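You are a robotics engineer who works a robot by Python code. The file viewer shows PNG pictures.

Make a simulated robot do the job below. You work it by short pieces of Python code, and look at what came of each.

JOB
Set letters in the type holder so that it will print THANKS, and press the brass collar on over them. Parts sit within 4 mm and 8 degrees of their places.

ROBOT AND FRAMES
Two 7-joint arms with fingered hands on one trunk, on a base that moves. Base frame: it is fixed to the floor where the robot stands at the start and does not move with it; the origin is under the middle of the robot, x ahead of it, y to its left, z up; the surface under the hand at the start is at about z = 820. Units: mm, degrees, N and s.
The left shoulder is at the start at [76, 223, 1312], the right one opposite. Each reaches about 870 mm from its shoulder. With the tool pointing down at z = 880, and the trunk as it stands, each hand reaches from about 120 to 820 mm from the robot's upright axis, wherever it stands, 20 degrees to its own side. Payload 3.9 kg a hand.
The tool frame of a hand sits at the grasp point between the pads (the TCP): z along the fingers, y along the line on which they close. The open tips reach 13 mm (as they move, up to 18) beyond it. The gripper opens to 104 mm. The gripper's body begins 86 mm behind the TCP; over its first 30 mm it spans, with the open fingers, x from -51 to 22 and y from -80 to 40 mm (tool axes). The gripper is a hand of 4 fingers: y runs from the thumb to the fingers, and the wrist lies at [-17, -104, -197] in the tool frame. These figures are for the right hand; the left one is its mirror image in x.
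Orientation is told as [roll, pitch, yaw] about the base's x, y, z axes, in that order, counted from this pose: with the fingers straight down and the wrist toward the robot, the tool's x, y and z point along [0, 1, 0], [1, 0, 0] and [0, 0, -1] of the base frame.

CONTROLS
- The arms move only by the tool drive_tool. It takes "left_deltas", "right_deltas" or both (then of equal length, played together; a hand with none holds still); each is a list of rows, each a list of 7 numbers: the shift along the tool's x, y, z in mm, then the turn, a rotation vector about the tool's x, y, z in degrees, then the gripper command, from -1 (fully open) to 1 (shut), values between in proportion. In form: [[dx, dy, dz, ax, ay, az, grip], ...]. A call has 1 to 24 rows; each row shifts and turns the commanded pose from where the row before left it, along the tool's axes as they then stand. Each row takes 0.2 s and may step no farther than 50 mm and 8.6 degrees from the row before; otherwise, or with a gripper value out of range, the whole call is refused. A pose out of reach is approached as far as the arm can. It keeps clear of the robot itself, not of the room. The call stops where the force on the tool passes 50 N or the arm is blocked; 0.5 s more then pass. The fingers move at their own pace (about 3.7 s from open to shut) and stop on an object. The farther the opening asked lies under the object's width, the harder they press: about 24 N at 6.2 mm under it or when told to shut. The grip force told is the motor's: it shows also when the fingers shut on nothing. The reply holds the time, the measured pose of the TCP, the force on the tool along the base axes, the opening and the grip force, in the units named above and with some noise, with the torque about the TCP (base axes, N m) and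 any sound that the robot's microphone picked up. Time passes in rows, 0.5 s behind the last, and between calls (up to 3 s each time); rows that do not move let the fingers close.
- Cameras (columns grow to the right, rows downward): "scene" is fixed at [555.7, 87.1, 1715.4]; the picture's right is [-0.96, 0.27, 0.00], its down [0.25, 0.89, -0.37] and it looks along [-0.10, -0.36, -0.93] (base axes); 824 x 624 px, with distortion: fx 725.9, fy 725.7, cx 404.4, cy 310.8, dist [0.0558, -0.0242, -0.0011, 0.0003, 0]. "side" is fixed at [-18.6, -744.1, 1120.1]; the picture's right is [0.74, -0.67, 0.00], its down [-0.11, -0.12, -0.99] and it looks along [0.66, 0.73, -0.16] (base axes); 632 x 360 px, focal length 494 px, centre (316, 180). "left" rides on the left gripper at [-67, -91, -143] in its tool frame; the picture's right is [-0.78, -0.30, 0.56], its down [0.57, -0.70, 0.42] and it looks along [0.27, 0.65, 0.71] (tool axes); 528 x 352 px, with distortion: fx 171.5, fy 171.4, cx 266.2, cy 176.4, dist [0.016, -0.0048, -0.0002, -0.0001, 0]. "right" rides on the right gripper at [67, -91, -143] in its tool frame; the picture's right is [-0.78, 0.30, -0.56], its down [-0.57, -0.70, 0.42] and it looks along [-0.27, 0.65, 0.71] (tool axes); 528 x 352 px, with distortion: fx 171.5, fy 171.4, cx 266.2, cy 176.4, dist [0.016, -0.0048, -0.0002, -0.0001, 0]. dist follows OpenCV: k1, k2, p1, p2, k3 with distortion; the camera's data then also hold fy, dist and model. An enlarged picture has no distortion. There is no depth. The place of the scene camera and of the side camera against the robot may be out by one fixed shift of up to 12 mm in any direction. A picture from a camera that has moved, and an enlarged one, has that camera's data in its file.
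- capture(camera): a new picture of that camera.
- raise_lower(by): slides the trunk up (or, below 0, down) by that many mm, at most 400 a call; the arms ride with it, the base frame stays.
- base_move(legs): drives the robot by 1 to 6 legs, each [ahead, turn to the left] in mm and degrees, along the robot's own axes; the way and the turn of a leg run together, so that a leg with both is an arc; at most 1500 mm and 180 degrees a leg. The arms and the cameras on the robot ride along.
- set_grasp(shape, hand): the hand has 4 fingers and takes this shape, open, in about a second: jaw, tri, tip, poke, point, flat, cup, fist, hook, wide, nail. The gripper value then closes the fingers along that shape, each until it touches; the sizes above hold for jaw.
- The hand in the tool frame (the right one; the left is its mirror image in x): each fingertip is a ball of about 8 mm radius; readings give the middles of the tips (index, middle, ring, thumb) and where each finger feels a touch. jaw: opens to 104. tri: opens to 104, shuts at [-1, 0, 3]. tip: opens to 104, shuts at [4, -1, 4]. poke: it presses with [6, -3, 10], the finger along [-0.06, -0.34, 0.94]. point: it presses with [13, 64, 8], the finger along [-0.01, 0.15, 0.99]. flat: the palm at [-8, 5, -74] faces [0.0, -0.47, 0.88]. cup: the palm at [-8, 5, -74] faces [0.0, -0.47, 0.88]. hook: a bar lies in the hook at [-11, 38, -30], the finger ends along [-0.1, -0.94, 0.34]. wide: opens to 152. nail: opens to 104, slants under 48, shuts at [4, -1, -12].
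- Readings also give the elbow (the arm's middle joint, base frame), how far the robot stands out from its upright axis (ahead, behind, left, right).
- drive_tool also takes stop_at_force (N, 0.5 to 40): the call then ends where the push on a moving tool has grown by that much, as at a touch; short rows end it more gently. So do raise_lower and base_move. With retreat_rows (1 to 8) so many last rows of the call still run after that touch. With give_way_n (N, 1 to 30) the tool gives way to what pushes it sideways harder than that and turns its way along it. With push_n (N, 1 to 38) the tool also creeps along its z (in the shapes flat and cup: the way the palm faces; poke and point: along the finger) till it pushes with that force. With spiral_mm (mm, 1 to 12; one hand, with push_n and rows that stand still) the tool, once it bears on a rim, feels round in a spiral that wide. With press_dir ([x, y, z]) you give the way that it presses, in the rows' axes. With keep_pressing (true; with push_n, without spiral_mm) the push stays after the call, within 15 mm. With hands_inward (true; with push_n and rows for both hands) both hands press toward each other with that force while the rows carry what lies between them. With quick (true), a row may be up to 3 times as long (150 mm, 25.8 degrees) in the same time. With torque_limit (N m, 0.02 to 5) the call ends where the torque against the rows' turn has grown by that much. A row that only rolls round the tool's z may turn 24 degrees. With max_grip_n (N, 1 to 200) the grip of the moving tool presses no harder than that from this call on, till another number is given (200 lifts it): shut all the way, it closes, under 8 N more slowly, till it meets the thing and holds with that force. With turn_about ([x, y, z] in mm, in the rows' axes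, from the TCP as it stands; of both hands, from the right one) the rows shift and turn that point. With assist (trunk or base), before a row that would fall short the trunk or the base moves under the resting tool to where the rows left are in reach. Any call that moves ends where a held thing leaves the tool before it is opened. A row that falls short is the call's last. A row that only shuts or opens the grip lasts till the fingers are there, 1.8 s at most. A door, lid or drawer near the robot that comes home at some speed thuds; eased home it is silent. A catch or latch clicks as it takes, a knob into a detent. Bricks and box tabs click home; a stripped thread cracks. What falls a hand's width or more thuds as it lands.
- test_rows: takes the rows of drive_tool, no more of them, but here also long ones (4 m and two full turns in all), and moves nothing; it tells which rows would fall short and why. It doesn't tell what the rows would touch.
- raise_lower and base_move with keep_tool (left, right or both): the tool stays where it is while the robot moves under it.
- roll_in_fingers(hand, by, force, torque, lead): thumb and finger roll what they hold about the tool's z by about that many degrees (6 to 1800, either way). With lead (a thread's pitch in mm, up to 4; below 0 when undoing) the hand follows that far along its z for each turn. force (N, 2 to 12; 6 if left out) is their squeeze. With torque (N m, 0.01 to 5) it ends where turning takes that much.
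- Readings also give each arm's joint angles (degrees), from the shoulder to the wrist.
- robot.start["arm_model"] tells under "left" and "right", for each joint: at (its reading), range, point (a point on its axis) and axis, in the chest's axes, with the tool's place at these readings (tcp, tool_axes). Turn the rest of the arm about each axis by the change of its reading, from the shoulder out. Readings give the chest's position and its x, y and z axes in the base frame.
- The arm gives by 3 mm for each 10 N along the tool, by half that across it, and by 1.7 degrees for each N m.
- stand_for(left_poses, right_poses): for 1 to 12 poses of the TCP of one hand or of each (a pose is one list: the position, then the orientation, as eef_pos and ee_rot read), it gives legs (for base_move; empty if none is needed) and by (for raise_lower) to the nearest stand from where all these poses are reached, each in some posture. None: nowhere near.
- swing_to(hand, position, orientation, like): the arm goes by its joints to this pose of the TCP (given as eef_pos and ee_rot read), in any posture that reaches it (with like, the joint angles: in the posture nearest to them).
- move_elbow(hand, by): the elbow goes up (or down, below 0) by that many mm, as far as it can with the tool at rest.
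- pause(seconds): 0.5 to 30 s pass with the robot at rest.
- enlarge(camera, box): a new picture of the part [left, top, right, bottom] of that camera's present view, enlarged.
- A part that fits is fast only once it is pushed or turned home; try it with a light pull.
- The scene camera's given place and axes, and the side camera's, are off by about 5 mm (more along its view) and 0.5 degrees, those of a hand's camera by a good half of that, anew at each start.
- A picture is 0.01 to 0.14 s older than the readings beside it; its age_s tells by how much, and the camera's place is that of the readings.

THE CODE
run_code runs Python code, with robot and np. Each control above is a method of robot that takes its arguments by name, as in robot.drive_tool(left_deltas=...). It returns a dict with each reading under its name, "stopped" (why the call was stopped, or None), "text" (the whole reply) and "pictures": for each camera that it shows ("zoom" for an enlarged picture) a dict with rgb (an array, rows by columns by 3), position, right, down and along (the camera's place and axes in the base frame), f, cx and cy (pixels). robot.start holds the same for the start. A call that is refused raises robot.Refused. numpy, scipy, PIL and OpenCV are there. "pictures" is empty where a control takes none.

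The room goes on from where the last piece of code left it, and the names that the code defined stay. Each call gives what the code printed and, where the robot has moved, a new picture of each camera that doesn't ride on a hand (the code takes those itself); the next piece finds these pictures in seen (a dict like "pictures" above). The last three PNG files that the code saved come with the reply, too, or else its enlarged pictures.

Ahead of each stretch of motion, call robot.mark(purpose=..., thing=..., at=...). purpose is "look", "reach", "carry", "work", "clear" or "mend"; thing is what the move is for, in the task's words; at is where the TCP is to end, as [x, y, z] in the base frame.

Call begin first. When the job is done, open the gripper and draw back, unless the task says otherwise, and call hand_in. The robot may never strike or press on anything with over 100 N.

Request:
begin()

```text
The code runs in /workdir/runs/start0.
clock: 0.0
left_eef_pos: [437.1, 8.9, 1103.5]
left_ee_rot: [-0.1, 0.0, 0.0]
left_contact_force: [-0.3, 0.0, 0.1]
left_wrist_torque: [-0.01, 0.0, -0.01]
left_width: 103.6
left_finger_force: 0.0
left_shape: jaw
left_fingertips: [[-10.8, 59.8, 2.8], [10.8, 59.8, 4.3], [35.1, 60.4, 0.3], [-0.4, -59.4, 0.8]]
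left_joint angles: [18.4, 0.8, -44.8, 128.0, -16.3, -114.5, 41.6]
left_elbow: [181.8, 200.6, 1041.3]
right_eef_pos: [456.2, -430.2, 1087.8]
right_ee_rot: [0.0, 0.1, 0.0]
right_contact_force: [0.4, -0.6, 0.4]
right_wrist_torque: [0.03, 0.01, 0.03]
right_width: 103.6
right_finger_force: 0.0
right_shape: jaw
right_fingertips: [[12.0, 58.8, 2.8], [-10.7, 60.4, 4.0], [-34.6, 59.2, 0.1], [0.3, -59.5, 1.2]]
right_joint angles: [2.1, 137.0, -44.8, 125.4, 13.2, 1.1, 108.7]
right_elbow: [86.9, -433.9, 1507.8]
trunk travel left (down, up): [-764.0, 176.0]
robot x, y, heading: [-0.7, -2.5, 0.3]
stands out: [535.0, 235.0, 290.0, 526.0]
chest position: [0.9, -0.5, 1311.4]
chest axes: [[1.0, 0.0, -0.0001], [0.0, 1.0, 0.0002], [0.0001, -0.0002, 1.0]]
at 0 s; pictures: scene, side
```

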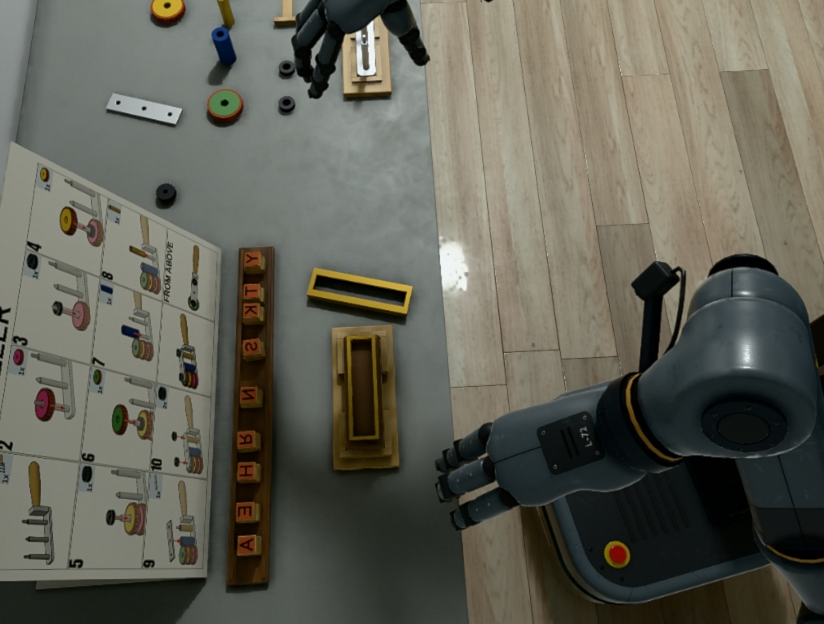

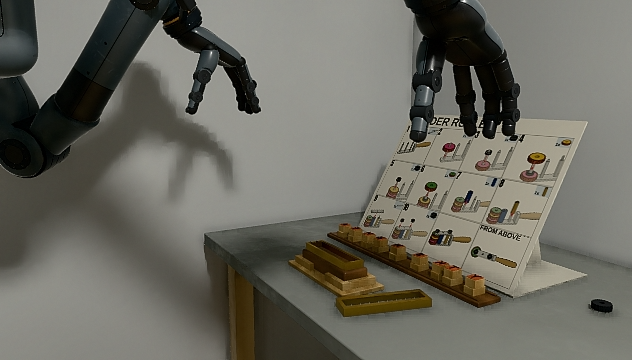

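```python
from PIL import Image
def sv(p,name):
    Image.fromarray(p['rgb'].astype(np.uint8)).save(name)
print(robot.start.keys())
for k,v in robot.start['pictures'].items():
    print(k,{a:b for a,b in v.items() if a!='rgb'})
Z={}
for n,(c,b) in dict(a=('scene',[200,235,320,425]),b=('scene',[190,415,310,600]),c=('scene',[290,255,430,485])).items():
    r=robot.enlarge(camera=c,box=b); p=r['pictures']['zoom']; Z[n]=p; sv(p,f'{n}.png'); print(p['rgb'].shape,{a:b for a,b in p.items() if a!='rgb'})
print(robot.start['arm_model'])
```

```text
dict_keys(['stopped', 'text', 'clock', 'left_eef_pos', 'left_ee_rot', 'left_contact_force', 'left_wrist_torque', 'left_width', 'left_finger_force', 'left_shape', 'left_fingertips', 'left_joint angles', 'left_elbow', 'right_eef_pos', 'right_ee_rot', 'right_contact_force', 'right_wrist_torque', 'right_width', 'right_finger_force', 'right_shape', 'right_fingertips', 'right_joint angles', 'right_elbow', 'trunk travel left (down, up)', 'robot x, y, heading', 'stands out', 'chest position', 'chest axes', 'pictures', 'arm_model'])
scene {'position': array([ 555.7,   87.1, 1715.4]), 'right': array([-0.9631,  0.2693,  0.    ]), 'down': array([ 0.2499,  0.8939, -0.372 ]), 'along': array([-0.1002, -0.3583, -0.9282]), 'f': 725.9, 'cx': 404.4, 'cy': 310.8, 'fy': 725.7, 'dist': array([ 0.0558, -0.0242, -0.0011,  0.0003,  0.    ]), 'model': 'radial', 'age_s': 0.049}
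right {'position': array([ 365.6, -364.1, 1230.2]), 'right': array([ 0.2954, -0.776 ,  0.5572]), 'down': array([-0.7015, -0.5721, -0.4249]), 'along': array([ 0.6486, -0.2654, -0.7134]), 'f': 171.5, 'cx': 266.2, 'cy': 176.4, 'fy': 171.4, 'dist': array([ 0.016 , -0.0048, -0.0002, -0.0001,  0.    ]), 'model': 'radial', 'age_s': 0.038}
left {'position': array([ 346.8,  -58.8, 1246.6]), 'right': array([-0.2973, -0.7746, -0.5582]), 'down': array([-0.7014,  0.5738, -0.4228]), 'along': array([ 0.6478,  0.2659, -0.714 ]), 'f': 171.5, 'cx': 266.2, 'cy': 176.4, 'fy': 171.4, 'dist': array([ 0.016 , -0.0048, -0.0002, -0.0001,  0.    ]), 'model': 'radial', 'age_s': 0.035}
side {'position': array([ -18.6, -744.1, 1120.1]), 'right': array([ 0.7441, -0.668 ,  0.    ]), 'down': array([-0.1095, -0.122 , -0.9865]), 'along': array([ 0.659 ,  0.7341, -0.164 ]), 'f': 494.5, 'cx': 316.0, 'cy': 180.0, 'age_s': 0.037}
(626, 824, 3) {'position': array([ 555.7,   87.1, 1715.4]), 'right': array([-0.9631,  0.2693,  0.    ]), 'down': array([ 0.2499,  0.8939, -0.372 ]), 'along': array([-0.1002, -0.3583, -0.9282]), 'f': 2395.0, 'cx': 886.8, 'cy': 249.6, 'age_s': 0.049}
(626, 824, 3) {'position': array([ 555.7,   87.1, 1715.4]), 'right': array([-0.9631,  0.2693,  0.    ]), 'down': array([ 0.2499,  0.8939, -0.372 ]), 'along': array([-0.1002, -0.3583, -0.9282]), 'f': 2478.4, 'cx': 936.0, 'cy': -354.5, 'age_s': 0.049}
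(626, 824, 3) {'position': array([ 555.7,   87.1, 1715.4]), 'right': array([-0.9631,  0.2693,  0.    ]), 'down': array([ 0.2499,  0.8939, -0.372 ]), 'along': array([-0.1002, -0.3583, -0.9282]), 'f': 1978.9, 'cx': 532.7, 'cy': 152.1, 'age_s': 0.049}
{'left': {'at': [18.38, 0.77, -44.81, 128.03, -16.34, -114.51, 41.58], 'range': [[-66.0, 170.0], [-23.0, 147.0], [-147.0, 147.0], [2.0, 144.0], [-164.0, 164.0], [-115.0, 115.0], [-172.0, 172.0]], 'point': [[69.8, 153.7, 0.1], [76.3, 222.9, 1.0], [102.6, 222.8, -81.6], [182.0, 199.7, -268.8], [232.4, 119.7, -206.8], [333.2, 25.8, -10.6], [366.3, 25.8, -54.5]], 'axis': [[0.0, -0.9554, -0.2954], [0.949, -0.0931, 0.3013], [-0.3025, 0.0012, 0.9531], [-0.7321, -0.6407, -0.2315], [-0.2944, 0.604, -0.7406], [-0.5297, -0.7481, -0.3996], [-0.6016, -0.0007, 0.7988]], 'slides': [False, False, False, False, False, False, False], 'tcp': [437.6, 9.1, -207.1], 'tool_axes': [[-0.0006, 1.0, 0.0005], [1.0, 0.0006, -0.0003], [-0.0003, 0.0005, -1.0]]}, 'right': {'at': [2.1, 137.04, -44.76, 125.42, 13.16, 1.09, 108.68], 'range': [[-66.0, 170.0], [-23.0, 147.0], [-147.0, 147.0], [2.0, 144.0], [-164.0, 164.0], [-115.0, 115.0], [-172.0, 172.0]], 'point': [[69.8, -153.3, 0.1], [70.6, -222.8, 0.1], [69.0, -282.0, 63.6], [87.1, -435.0, 198.1], [165.5, -462.4, 121.4], [352.8, -447.0, -27.5], [385.9, -447.0, -71.4]], 'axis': [[0.0, -0.9553, 0.2957], [-0.9993, -0.0109, -0.0352], [-0.0184, -0.6815, 0.7316], [0.6809, 0.5272, 0.5083], [0.6072, -0.0186, -0.7943], [0.7563, 0.32, 0.5707], [0.6025, -0.0005, -0.7981]], 'slides': [False, False, False, False, False, False, False], 'tcp': [457.4, -430.3, -224.0], 'tool_axes': [[0.0006, 1.0, -0.0003], [1.0, -0.0006, 0.0009], [0.0009, -0.0003, -1.0]]}}
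at 0 s; pictures: a.png, b.png, c.png
```

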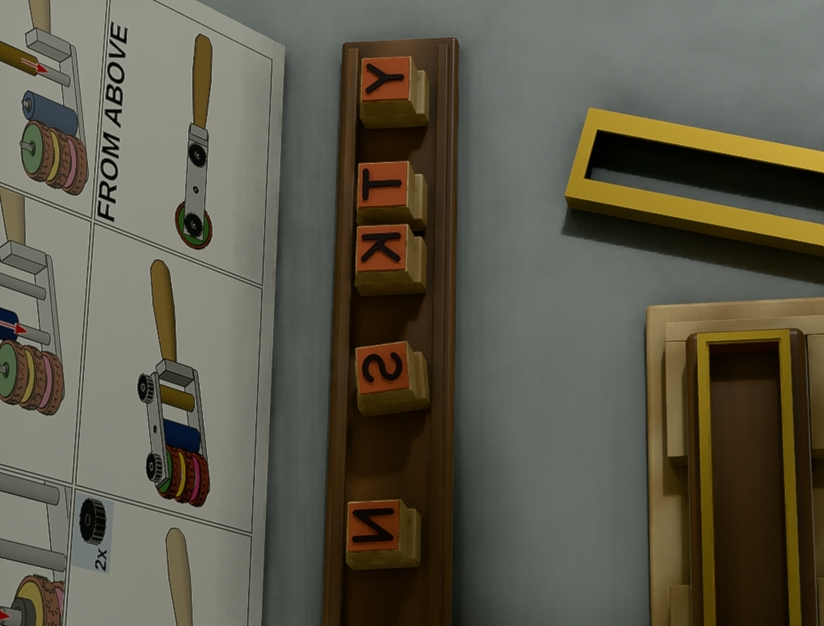

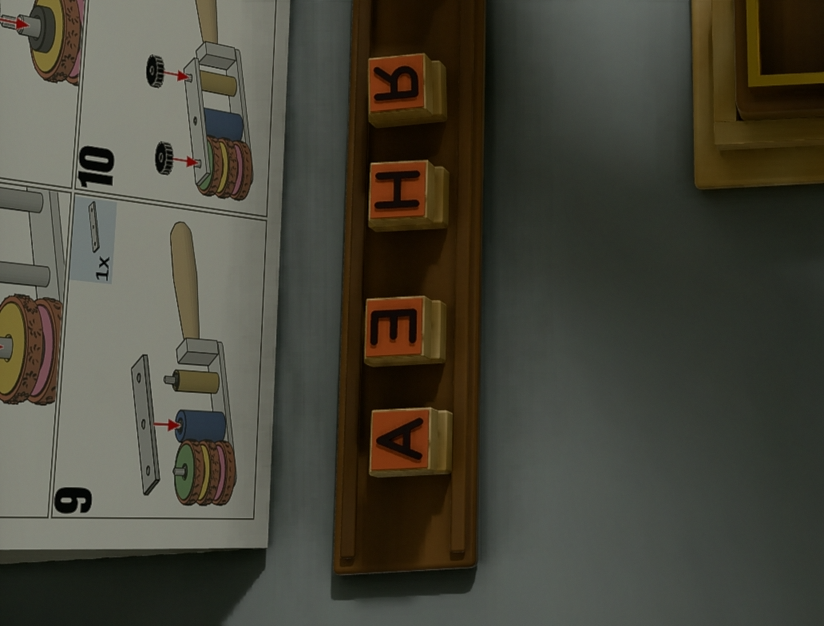

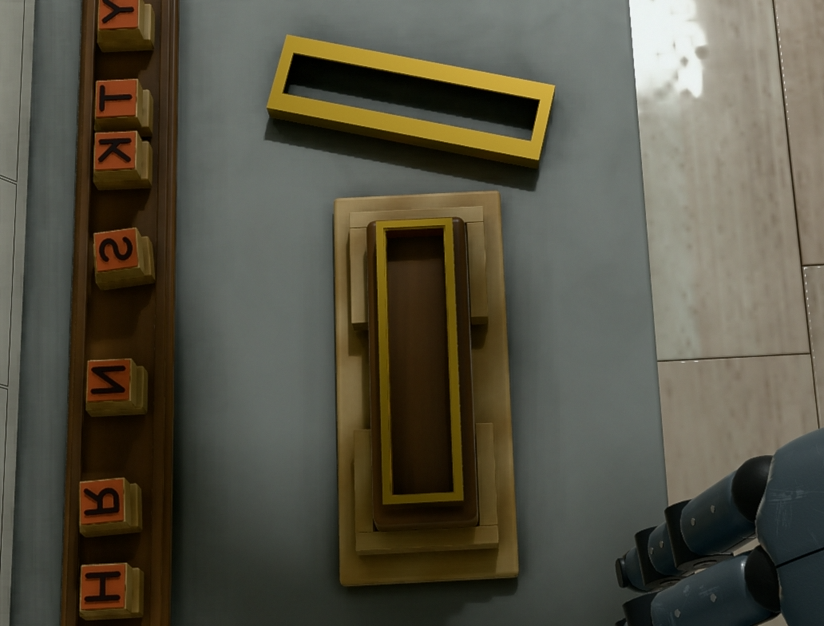

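```python
for n,(c,b) in dict(d=('side',[280,215,400,300]),e=('side',[400,240,510,315]),f=('side',[325,260,440,330])).items():
    r=robot.enlarge(camera=c,box=b); p=r['pictures']['zoom']; Z[n]=p; sv(p,f'{n}.png'); print(p['rgb'].shape,{a:b for a,b in p.items() if a in('f','cx','cy')})
```

```text
(360, 632, 3) {'f': 2094.5, 'cx': 214.4, 'cy': -148.2}
(360, 632, 3) {'f': 2373.8, 'cx': -351.2, 'cy': -288.0}
(360, 632, 3) {'f': 2543.4, 'cx': -26.0, 'cy': -411.4}
at 0 s; pictures: d.png, e.png, f.png
```

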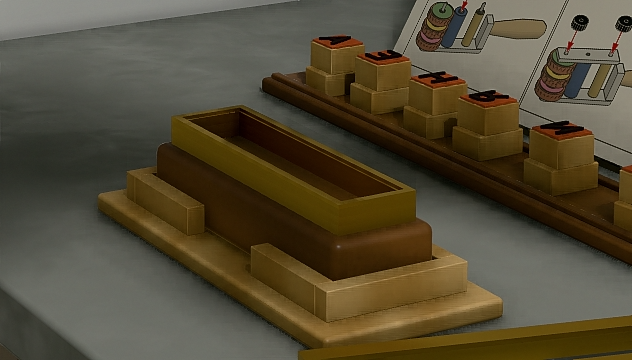

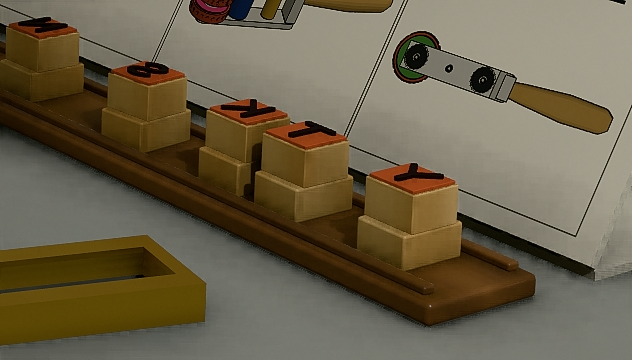

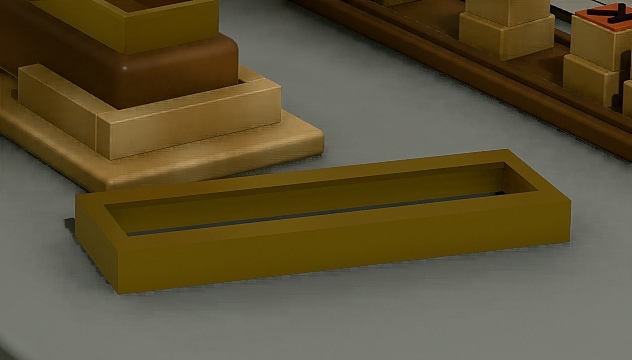

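```python
import cv2
def enl(n,c,b,up=1):
    r=robot.enlarge(camera=c,box=b); p=r['pictures']['zoom']; Z[n]=p
    im=Image.fromarray(p['rgb'].astype(np.uint8))
    if up!=1: im=im.resize((im.width*up,im.height*up),Image.BICUBIC)
    im.save(f'{n}.png'); print(n,p['rgb'].shape,{a:b for a,b in p.items() if a in('f','cx','cy')})
    return p
enl('g','scene',[300,315,437,419])
enl('h','scene',[300,380,437,484])
enl('i','scene',[292,240,429,344])
```

```text
g (626, 824, 3) {'f': 4369.1, 'cx': 627.5, 'cy': -25.3}
h (626, 824, 3) {'f': 4371.7, 'cx': 627.9, 'cy': -415.8}
i (626, 824, 3) {'f': 4369.1, 'cx': 675.6, 'cy': 426.0}
at 0 s; pictures: g.png, h.png, i.png
```

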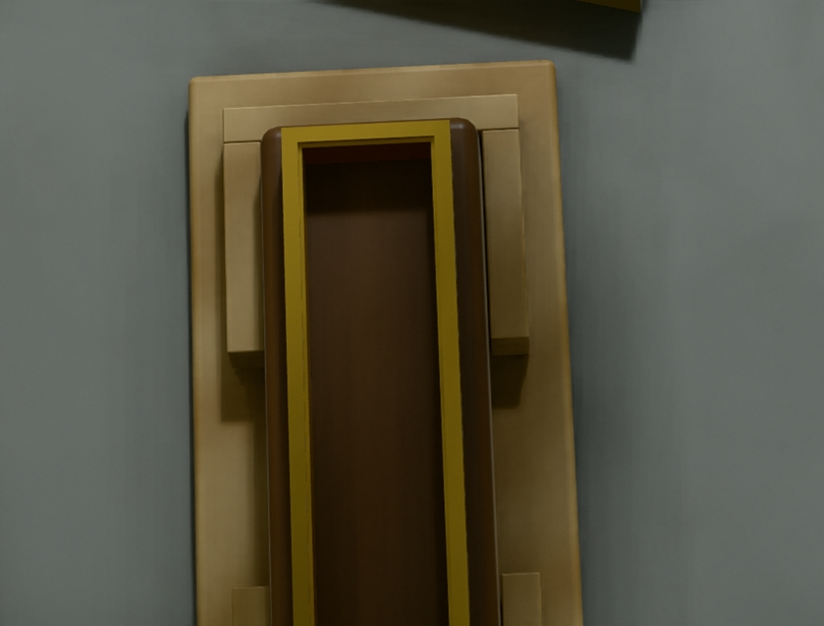

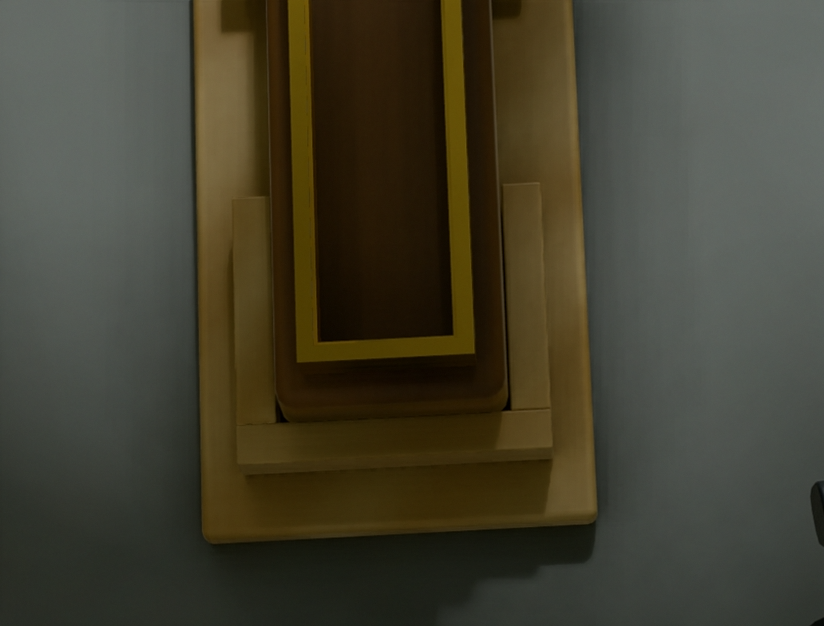

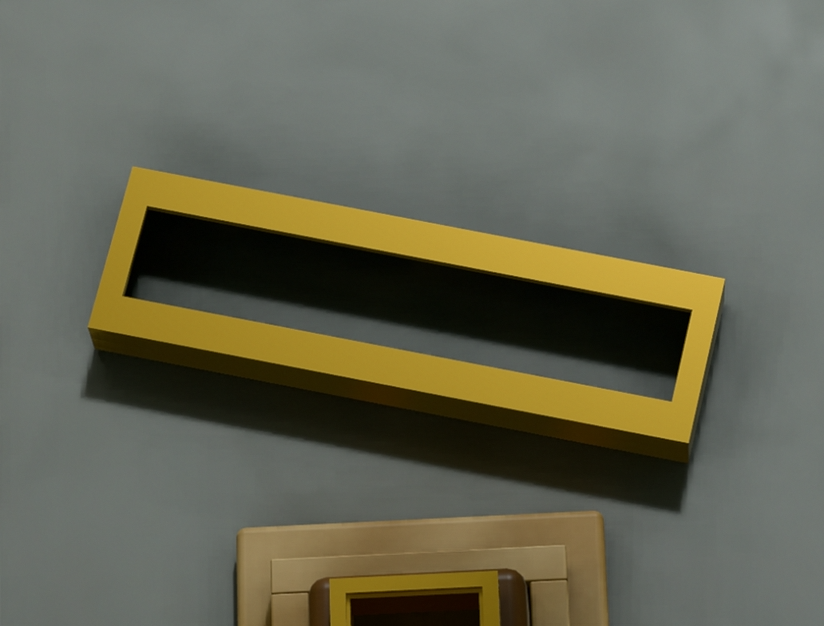

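```python
def ray(p,u,v):
    if 'dist' in p and p.get('dist') is not None:
        K=np.array([[p['f'],0,p['cx']],[0,p.get('fy',p['f']),p['cy']],[0,0,1]])
        x,y=cv2.undistortPoints(np.array([[[u,v]]],float),K,np.array(p['dist'],float))[0,0]
    else:
        x,y=(u-p['cx'])/p['f'],(v-p['cy'])/p['f']
    d=x*np.array(p['right'])+y*np.array(p['down'])+np.array(p['along'])
    return np.array(p['position'],float),d/np.linalg.norm(d)
def onz(p,u,v,z):
    o,d=ray(p,u,v); return o+d*(z-o[2])/d[2]
def proj(p,X):
    X=np.array(X,float)-p['position']
    x,y,z=X@p['right'],X@p['down'],X@p['along']; x,y=x/z,y/z
    if p.get('dist') is not None:
        k1,k2,p1,p2,k3=p['dist']; r2=x*x+y*y; s=1+k1*r2+k2*r2*r2+k3*r2**3
        x,y=x*s+2*p1*x*y+p2*(r2+2*x*x),y*s+p1*(r2+2*y*y)+2*p2*x*y
    return np.stack([p['cx']+p['f']*x,p['cy']+p.get('fy',p['f'])*y],-1)
def tri(*obs):
    A=np.zeros((3,3));b=np.zeros(3);R=[ray(*o) for o in obs]
    for o,d in R:
        M=np.eye(3)-np.outer(d,d);A+=M;b+=M@o
    X=np.linalg.solve(A,b)
    return X,[round(float(np.linalg.norm(np.cross(X-o,d))),1) for o,d in R]
np.set_printoptions(precision=1,suppress=True,linewidth=160)
# rim outer corners: scene vs side
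print('rim')
print(tri((Z['g'],281,127),(Z['d'],416,190)))
print(tri((Z['g'],449,120),(Z['d'],338,203)))
print(tri((Z['h'],297,362),(Z['d'],243,105)))
print(tri((Z['h'],475,353),(Z['d'],171,116)))
print('collar')
print(tri((Z['i'],133,166),(Z['f'],571,199)))
print(tri((Z['i'],725,279),(Z['f'],118,252)))
print(tri((Z['i'],689,443),(Z['f'],76,195)))
print(tri((Z['i'],88,328),(Z['f'],509,149)))
enl('j','scene',[190,235,327,339])
enl('k','scene',[185,325,322,429])
enl('l','scene',[180,455,317,559])
```

```text
rim
(array([ 543.3, -229.4,  864.3]), [1.8, 1.8])
(array([ 509.6, -221.3,  864.9]), [1.9, 1.9])
(array([ 571.8, -102.1,  864.3]), [1.8, 1.8])
(array([537.7, -94.3, 864.5]), [1.7, 1.7])
collar
(array([ 561.2, -348.6,  831.2]), [1.7, 1.7])
(array([ 441.6, -286.7,  830.5]), [2.0, 2.0])
(array([ 460. , -251.3,  830.5]), [2.1, 2.1])
(array([ 579.8, -313.3,  830.5]), [2.0, 2.0])
j (626, 824, 3) {'f': 4374.8, 'cx': 1288.1, 'cy': 456.0}
k (626, 824, 3) {'f': 4374.8, 'cx': 1317.7, 'cy': -85.8}
l (626, 824, 3) {'f': 4391.9, 'cx': 1349.4, 'cy': -868.0}
at 0 s; pictures: j.png, k.png, l.png
```

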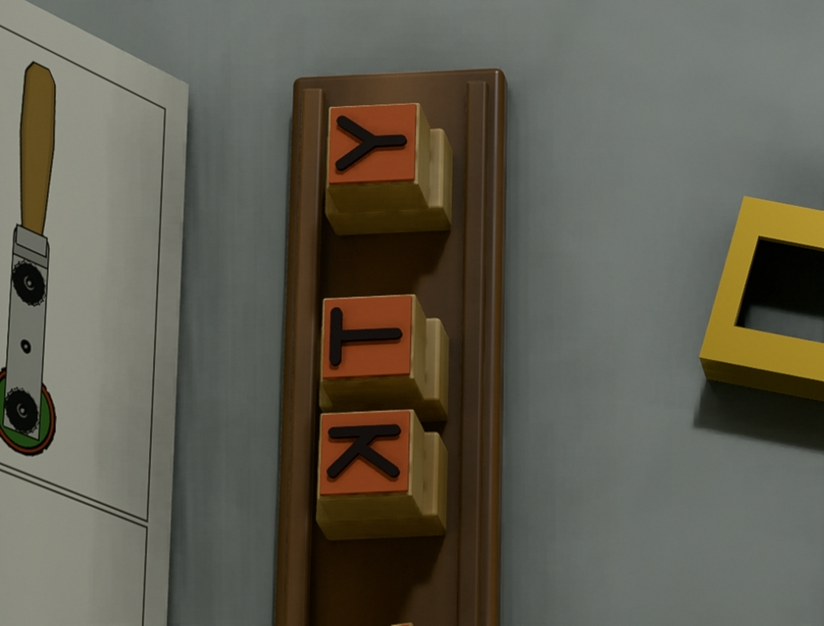

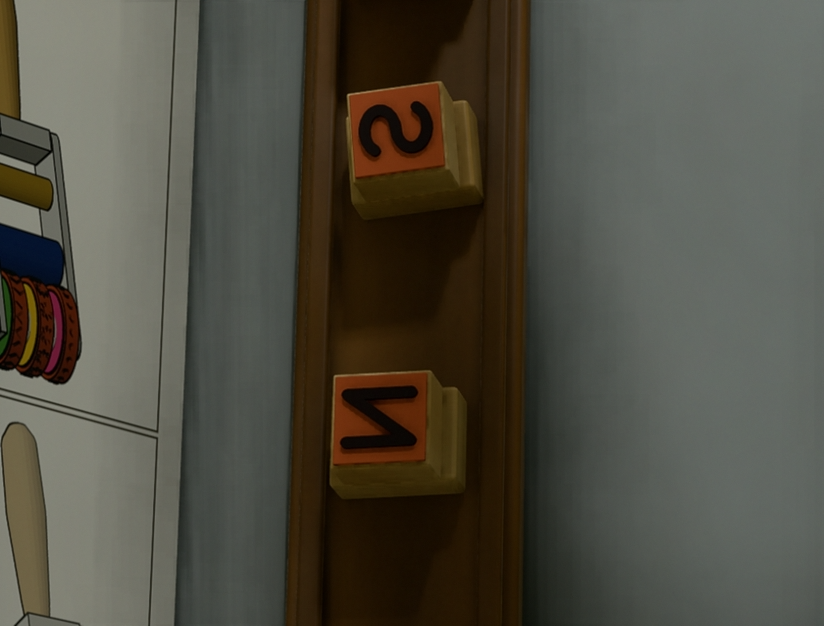

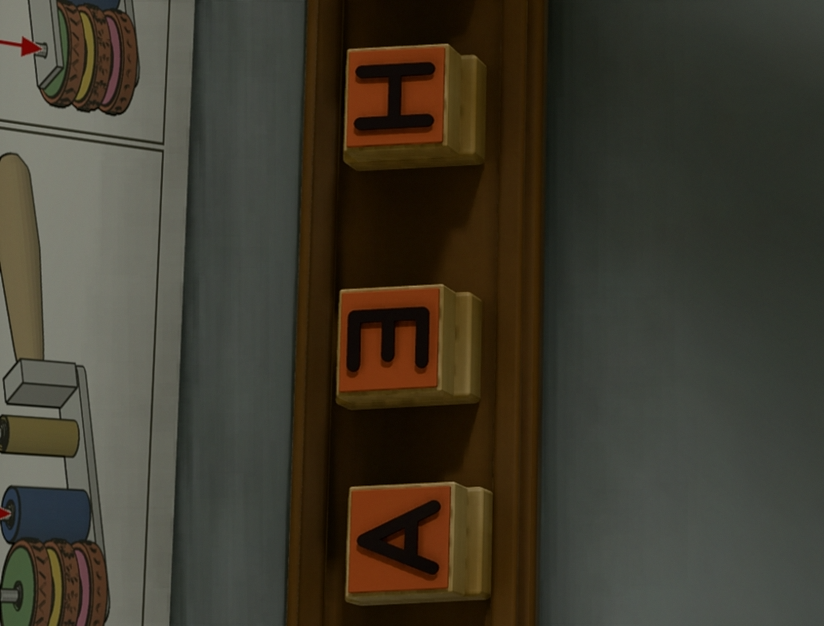

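```python
for c in ('right','left'):
    r=robot.capture(camera=c); p=r['pictures'][c]; Z[c+'0']=p
    Image.fromarray(p['rgb']).resize((1056,704),Image.BICUBIC).save(c+'0.png')
print(r['text'])
print(r.keys())
```

```text
taken
dict_keys(['stopped', 'text', 'taken', 'pictures'])
at 0 s; pictures: right0.png, left0.png
```

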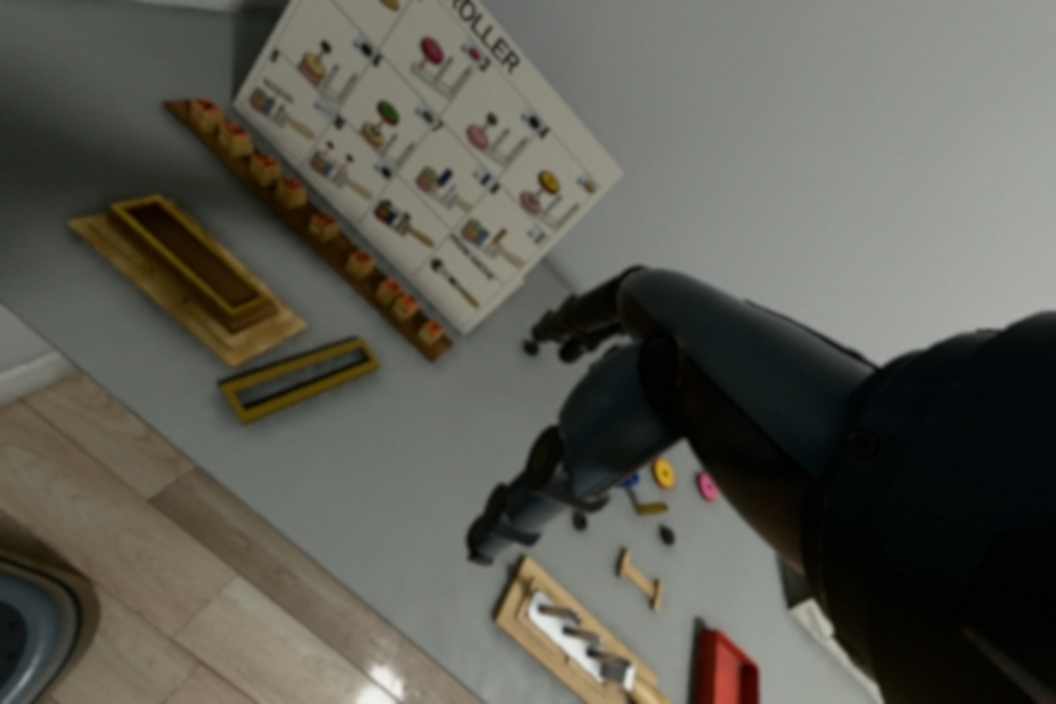

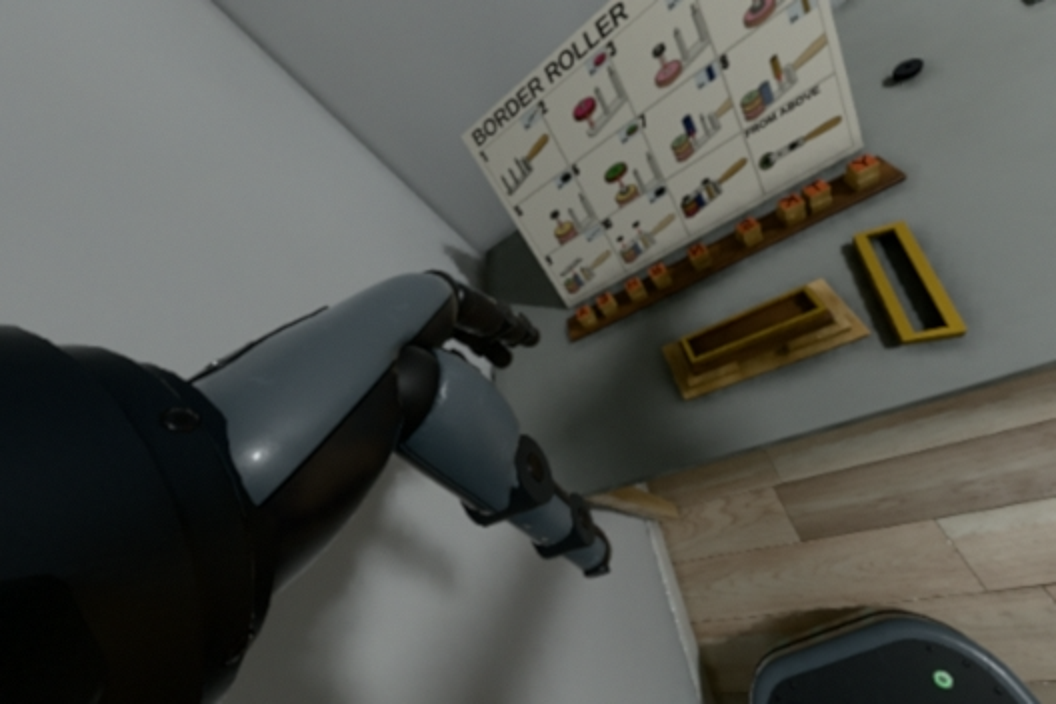

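```python
enl('r1','right',[28,90,160,178],2)
enl('r2','right',[100,150,200,217],2)
enl('r3','right',[150,100,250,185],2)
```

```text
r1 (354, 528, 3) {'f': 695.3, 'cx': 954.2, 'cy': 347.4}
r2 (354, 528, 3) {'f': 907.6, 'cx': 873.8, 'cy': 139.5}
r3 (354, 528, 3) {'f': 716.0, 'cx': 538.5, 'cy': 318.0}
at 0 s; pictures: r1.png, r2.png, r3.png
```

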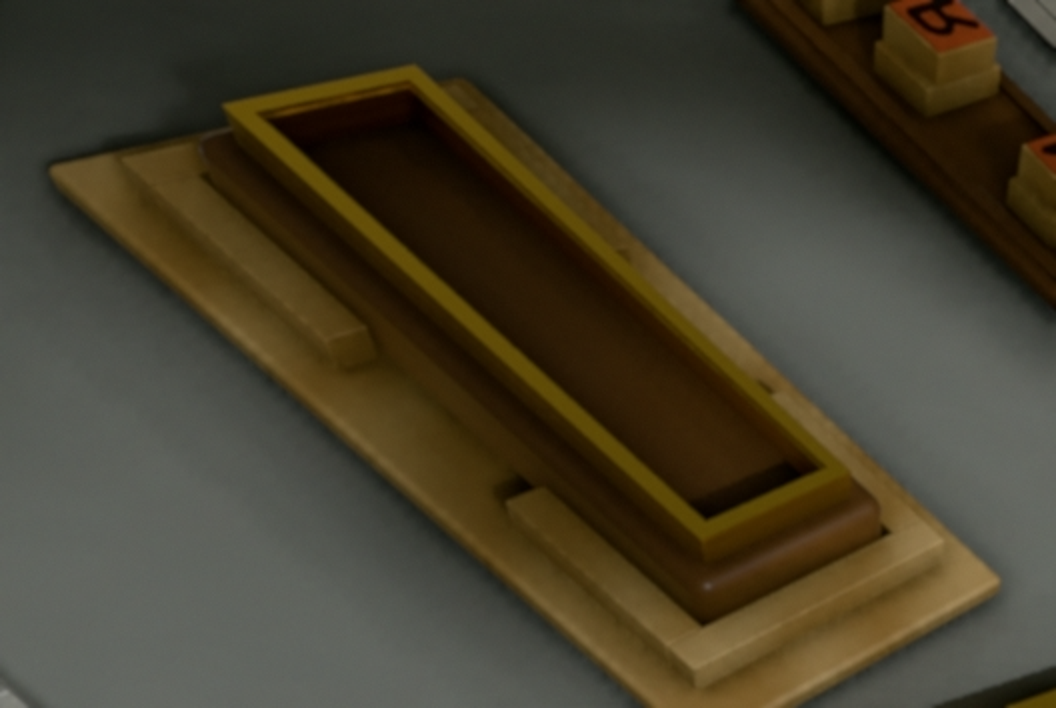

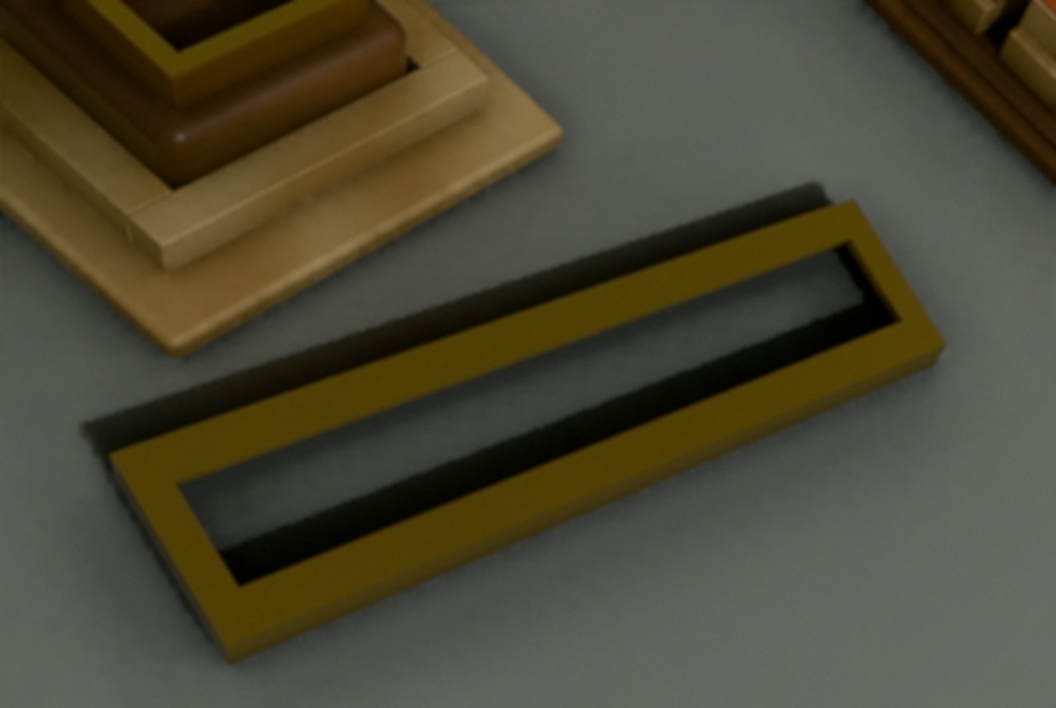

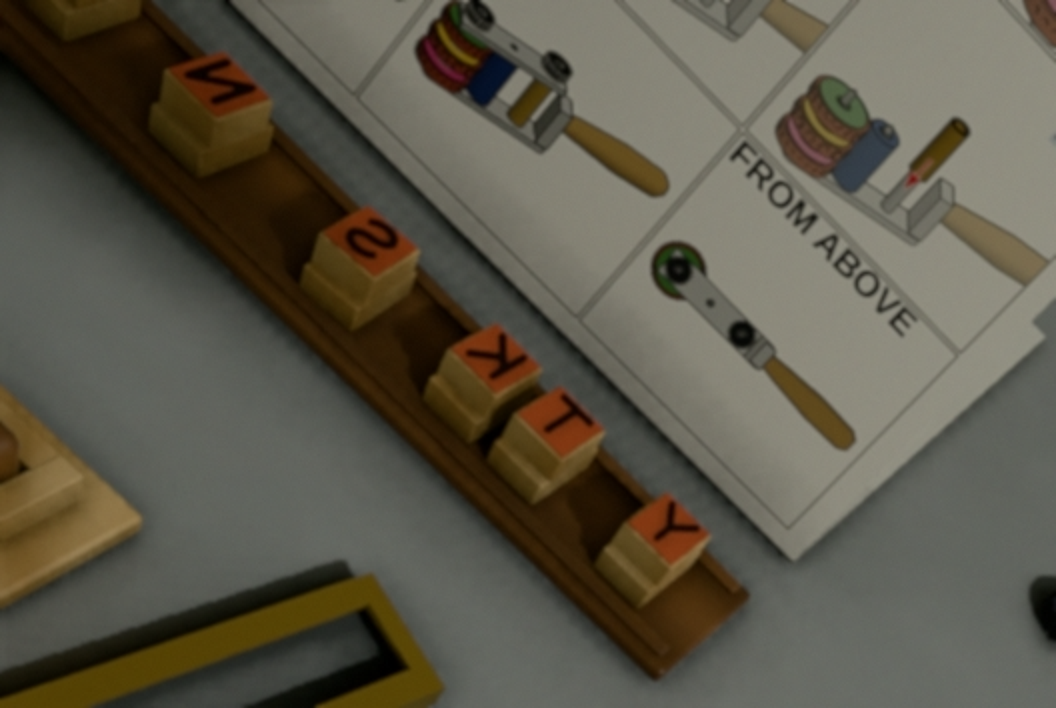

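```python
enl('l1','left',[330,132,440,205],2)
enl('l2','left',[400,105,505,175],2)
enl('l3','left',[275,115,365,175],2)
```

```text
l1 (354, 528, 3) {'f': 833.6, 'cx': -308.4, 'cy': 215.1}
l2 (354, 528, 3) {'f': 874.7, 'cx': -675.9, 'cy': 360.7}
l3 (354, 528, 3) {'f': 1011.2, 'cx': -51.9, 'cy': 361.8}
at 0 s; pictures: l1.png, l2.png, l3.png
```

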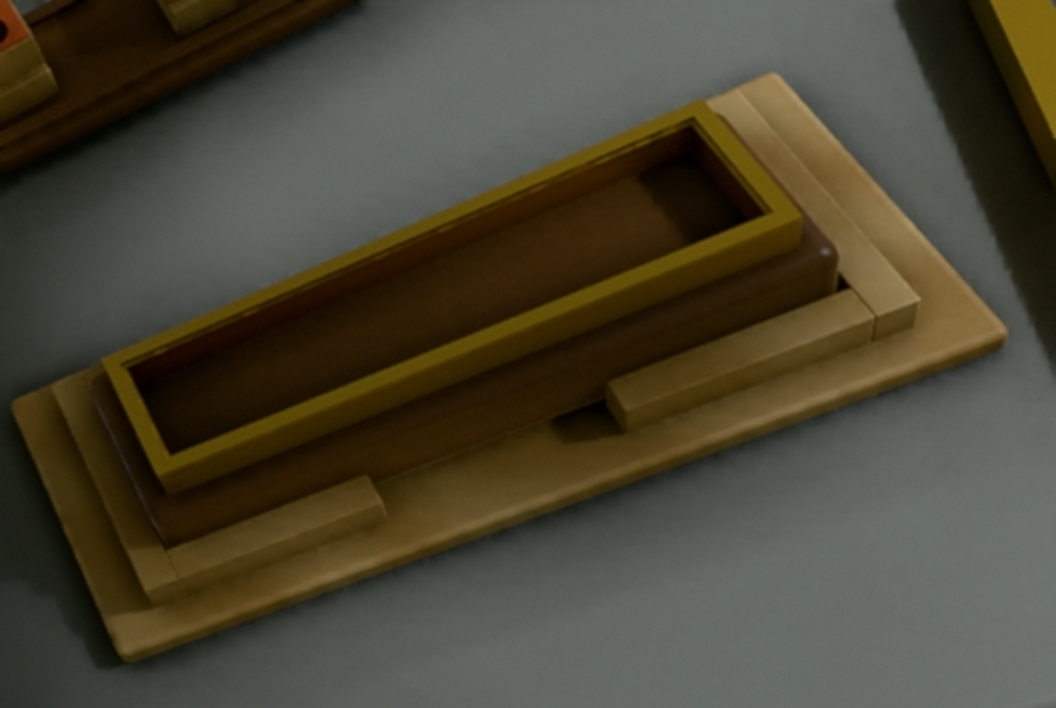

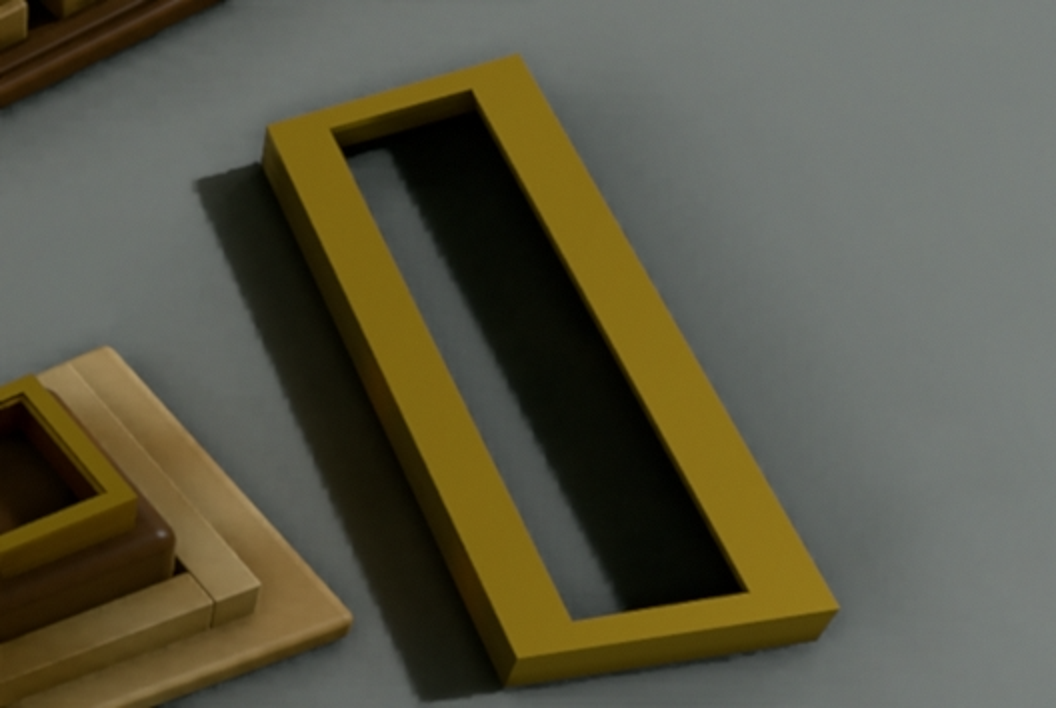

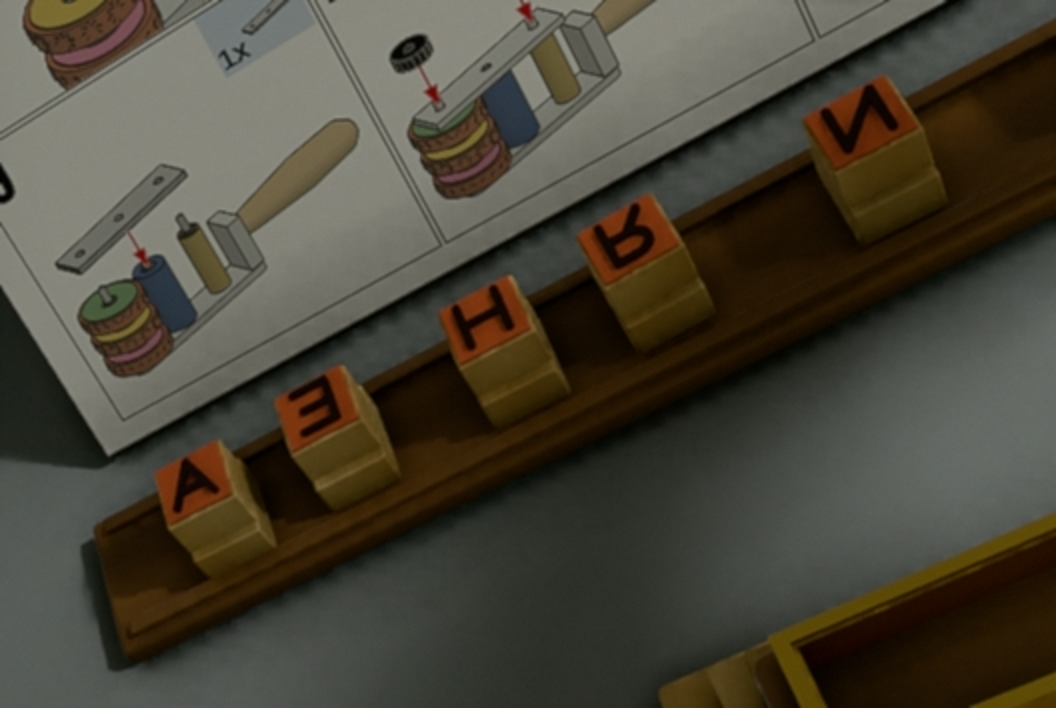

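```python
from scipy.optimize import least_squares
from scipy.spatial.transform import Rotation as Rot
h2=lambda u,v:((u+.5)/2-.5,(v+.5)/2-.5)
cam_of={**{k:'scene' for k in 'abcghijkl'},**{k:'side' for k in 'def'},'r1':'right','r2':'right','r3':'right','l1':'left','l2':'left','l3':'left'}
OBS={
'FR':[('g',281,127),('d',416,190),('r1',*h2(850,473)),('l1',*h2(702,100))],
'NR':[('g',449,120),('d',338,203),('r1',*h2(704,543)),('l1',*h2(803,216))],
'FL':[('h',297,362),('d',243,105),('r1',*h2(416,65)),('l1',*h2(102,359))],
'NL':[('h',475,353),('d',171,116),('r1',*h2(223,105)),('l1',*h2(163,476))],
'cA':[('i',133,166),('f',571,199),('r2',*h2(945,344)),('l2',*h2(520,54))],
'cB':[('i',725,279),('f',118,252),('r2',*h2(229,648)),('l2',*h2(839,607))],
'cC':[('i',689,443),('f',76,195),('r2',*h2(110,455)),('l2',*h2(517,657))],
'cD':[('i',88,328),('f',509,149),('r2',*h2(855,199)),('l2',*h2(268,126))],
'bR':[('j',165,108),('e',579,235),('r3',*h2(789,527))],
'bL':[('b',254,521),('l3',*h2(125,419))],
}
def orange(p,minarea=60):
    a=p['rgb'].astype(float); a=cv2.GaussianBlur(a,(0,0),0.7)
    m=((a[...,0]>1.65*a[...,1])&(a[...,0]>65)).astype(np.uint8)
    m=cv2.morphologyEx(m,cv2.MORPH_CLOSE,np.ones((3,3)))
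    cs,_=cv2.findContours(m,cv2.RETR_EXTERNAL,cv2.CHAIN_APPROX_NONE); out=[]
    for c in cs:
        h=cv2.convexHull(c)
        if cv2.contourArea(h)>minarea:
            M=cv2.moments(h); out.append((round(M['m10']/M['m00'],1),round(M['m01']/M['m00'],1),M['m00']))
    return out
for n in ['j','k','l','r3','l3']: print(n,orange(Z[n],300))
def corr(p,x):
    q=dict(p); R=Rot.from_rotvec(np.radians(x[3:6])).as_matrix()
    q['position']=np.array(p['position'])+x[:3]
    for k in('right','down','along'): q[k]=R@np.array(p[k])
    return q
cams=['scene','side','right','left']; sig={'scene':(6,.5),'side':(6,.5),'right':(2.5,.3),'left':(2.5,.3)}
names=list(OBS)
def res(x):
    r=[]
    C={c:x[6*i:6*i+6] for i,c in enumerate(cams)}; sh=x[24:27]
    for c in cams: r+=list((C[c][:3]-(sh if c in('scene','side') else 0))/sig[c][0])+list(C[c][3:]/sig[c][1])
    r+=list(sh/6)
    P=x[27:].reshape(-1,3)
    for X,n in zip(P,names):
        for im,u,v in OBS[n]: r+=list((proj(corr(Z[im],C[cam_of[im]]),X)-[u,v])/0.8)
    r+=list((P[:4,2]-P[:4,2].mean())/.1)+list((P[4:8,2]-P[4:8,2].mean())/.1)+[(P[8,2]-P[9,2])/.1]
    return np.array(r)
x0=np.concatenate([np.zeros(27)]+[tri(*[(Z[i],u,v) for i,u,v in OBS[n]])[0] for n in names])
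s=least_squares(res,x0); print(s.cost)
np.set_printoptions(precision=2)
C={c:s.x[6*i:6*i+6] for i,c in enumerate(cams)};print(C); P=dict(zip(names,s.x[27:].reshape(-1,3)))
for n in P: print(n,P[n])
print(np.sqrt(np.diag(np.linalg.inv(s.jac.T@s.jac)))[27:30])
for a,b in [('FR','NR'),('FL','NL'),('FR','FL'),('NR','NL'),('cA','cB'),('cC','cD'),('cA','cD'),('cB','cC')]: d=P[a]-P[b];print(a,b,np.linalg.norm(d),np.degrees(np.arctan2(d[1],d[0])))
```

```text
j [(364.6, 453.5, 7163.0), (367.0, 337.4, 6929.0), (372.2, 144.4, 6560.5)]
k [(380.1, 419.0, 8197.0), (51.0, 328.5, 1220.5), (396.7, 131.0, 7593.5)]
l [(399.3, 539.4, 10283.0), (389.1, 339.9, 9836.5), (395.5, 97.0, 9224.0), (20.7, 45.7, 414.0)]
r3 [(333.2, 263.5, 738.5), (279.2, 210.3, 754.0), (246.9, 178.6, 793.0), (184.3, 119.9, 852.0), (108.7, 41.8, 875.0)]
l3 [(96.0, 241.5, 962.5), (157.7, 204.3, 1043.5), (241.7, 160.1, 1153.0), (313.5, 119.7, 1264.0), (429.7, 61.4, 1459.5)]
18.029316516929818
{'scene': array([-0.01,  0.15,  0.38,  0.24, -0.11,  0.3 ]), 'side': array([ 2.26,  4.13, -2.4 ,  0.06,  0.02,  0.19]), 'right': array([-1.14, -1.15, -0.65, -0.27,  0.31,  0.14]), 'left': array([ 1.01,  0.9 ,  0.77, -0.  ,  0.03, -0.22])}
FR [ 545.18 -224.32  862.91]
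NR [ 511.32 -216.86  862.95]
FL [573.03 -97.21 862.93]
NL [538.83 -89.79 862.93]
cA [ 563.99 -343.23  829.08]
cB [ 443.79 -282.16  828.99]
cC [ 461.87 -246.56  829.01]
cD [ 582.25 -307.91  828.96]
bR [ 685.22 -399.46  828.69]
bL [769.82  -5.54 828.7 ]
[2.41 1.96 3.09]
FR NR 34.67015532568599 -12.427177027724374
FL NL 34.99460105091058 -12.235528494635155
FR FL 130.12958819812854 -102.35769944797734
NR NL 130.01333372062672 -102.21472870071638
cA cB 134.8199109170414 -26.931467217501826
cC cD 135.1126990483194 152.99098392516524
cA cD 39.75516270871189 -117.34511100303587
cB cC 39.93682379403887 -116.9233147011493
at 0 s; pictures: none, as the robot has not moved
```

```python
Q={k:corr(Z[k],C[cam_of[k]]) for k in cam_of}
yawH=-12.3
def Rz(a): return Rot.from_euler('z',a,degrees=True).as_matrix()
Hc=(P['FR']+P['NR']+P['FL']+P['NL'])/4; print('Hc',Hc)
toH=lambda X:Rz(-yawH)@(X-Hc)
print('rim inner top')
for im,u,v in [('g',299,143),('g',434,137),('h',317,342),('h',454,335),('l1',*h2(696,116)),('l1',*h2(772,212)),('l1',*h2(126,365)),('l1',*h2(170,456))]: print(toH(onz(Q[im],u,v,Hc[2])))
print('inner step', toH(onz(Q['g'],303,148,Hc[2]-1.5)),toH(onz(Q['g'],430,143,Hc[2]-1.5)))
def vert(p,top,u,v):
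    o,d=ray(p,u,v); t=np.dot(top[:2]-o[:2],d[:2])/np.dot(d[:2],d[:2]); X=o+t*d; return X[2]-top[2],np.linalg.norm(X[:2]-top[:2])
print('rim height',vert(Q['d'],P['NR'],338,235),vert(Q['d'],P['FR'],416,220))
print('collar height',vert(Q['f'],P['cB'],118,295),vert(Q['f'],P['cA'],570,240))
Cc=(P['cA']+P['cB']+P['cC']+P['cD'])/4; print('Cc',Cc)
for im,u,v in [('i',147,206),('i',692,310),('i',672,401),('i',123,295),('l2',*h2(331,130)),('l2',*h2(472,90)),('l2',*h2(749,592)),('l2',*h2(572,621))]: print(Rz(27)@(onz(Q[im],u,v,Cc[2])-Cc))
t=onz(Q['f'],504,162,Cc[2]); print('lip',vert(Q['f'],t,504,177))
t=onz(Q['l1'],*h2(696,116),Hc[2]); print('depth',vert(Q['l1'],t,*h2(690,152)))
t=onz(Q['d'],241,110,Hc[2]); print('depth',vert(Q['d'],t,241,137))
print('letters')
L={}
for n,o in dict(Y=[('j',372.2,144.4),('r3',333.2,263.5)],T=[('j',367,337.4),('r3',279.2,210.3)],K=[('j',364.6,453.5),('r3',246.9,178.6)],S=[('k',396.7,131),('r3',184.3,119.9)],N=[('k',380.1,419),('r3',108.7,41.8),('l3',429.7,61.4)],H=[('l',395.5,97),('l3',241.7,160.1)],E=[('l',389.1,339.9),('l3',157.7,204.3)],A=[('l',399.3,539.4),('l3',96,241.5)]).items():
    X,e=tri(*[(Q[i],u,v) for i,u,v in o]); L[n]=X; print(n,X,e,toH(X))
S0=corr(robot.start['pictures']['side'],C['side']);R0=corr(Z['right0'],C['right'])
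X,e=tri((S0,588,121),(R0,*h2(623,174)));print('board top',X,e,toH(X),toH(P['bR']))
enl('m','side',[440,258,500,304],2)
```

```text
Hc [ 542.09 -157.04  862.93]
rim inner top
[ 13.83 -61.55   0.  ]
[-14.1  -61.38   0.  ]
[13.4  61.22  0.  ]
[-13.51  61.26   0.  ]
[ 13.97 -61.93   0.  ]
[-13.89 -61.35   0.  ]
[13.31 61.24  0.  ]
[-13.83  61.41   0.  ]
inner step [ 13.12 -60.94  -1.5 ] [-13.18 -60.65  -1.5 ]
rim height (np.float64(-11.907286104758441), np.float64(0.12392406803294283)) (np.float64(-12.055375199846026), np.float64(0.12094919085318837))
collar height (np.float64(-12.457921282868483), np.float64(0.0014392097288557825)) (np.float64(-12.10155547638999), np.float64(0.07577819426951349))
Cc [ 512.98 -294.97  829.01]
[ 62.07 -11.23   0.  ]
[-61.87 -11.11   0.  ]
[-61.94  10.96   0.  ]
[61.96 10.78  0.  ]
[61.53 11.18  0.  ]
[ 61.62 -10.95   0.  ]
[-61.84 -11.16   0.  ]
[-61.93  11.1    0.  ]
lip (np.float64(-4.635261776604921), np.float64(0.15004962606525685))
depth (np.float64(-14.083496888628247), np.float64(0.9972025186675076))
depth (np.float64(-11.94767291499295), np.float64(0.012941725230165629))
letters
Y [ 639.54 -366.25  850.91] [0.3, 0.3] [ 139.78 -183.64  -12.02]
T [ 649.33 -321.47  850.6 ] [0.4, 0.4] [ 139.81 -137.81  -12.32]
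K [ 654.92 -295.24  850.47] [0.3, 0.3] [ 139.68 -110.98  -12.46]
S [ 663.75 -246.71  850.33] [0.3, 0.3] [137.97 -61.69 -12.6 ]
N [ 678.89 -186.61  850.09] [0.4, 0.5, 0.5] [139.96   0.26 -12.84]
H [698.38 -96.44 851.28] [0.4, 0.4] [139.79  92.51 -11.65]
E [708.06 -51.48 851.55] [0.5, 0.5] [139.67 138.5  -11.38]
A [712.9  -15.07 851.78] [0.5, 0.5] [136.65 175.1  -11.15]
board top [ 829.39 -438.07 1080.46] [1.2, 1.2] [ 340.57 -213.37  217.54] [ 191.49 -206.36  -34.24]
m (360, 632, 3) {'f': 3870.4, 'cx': -889.2, 'cy': -610.4}
at 0 s; pictures: m.png
```

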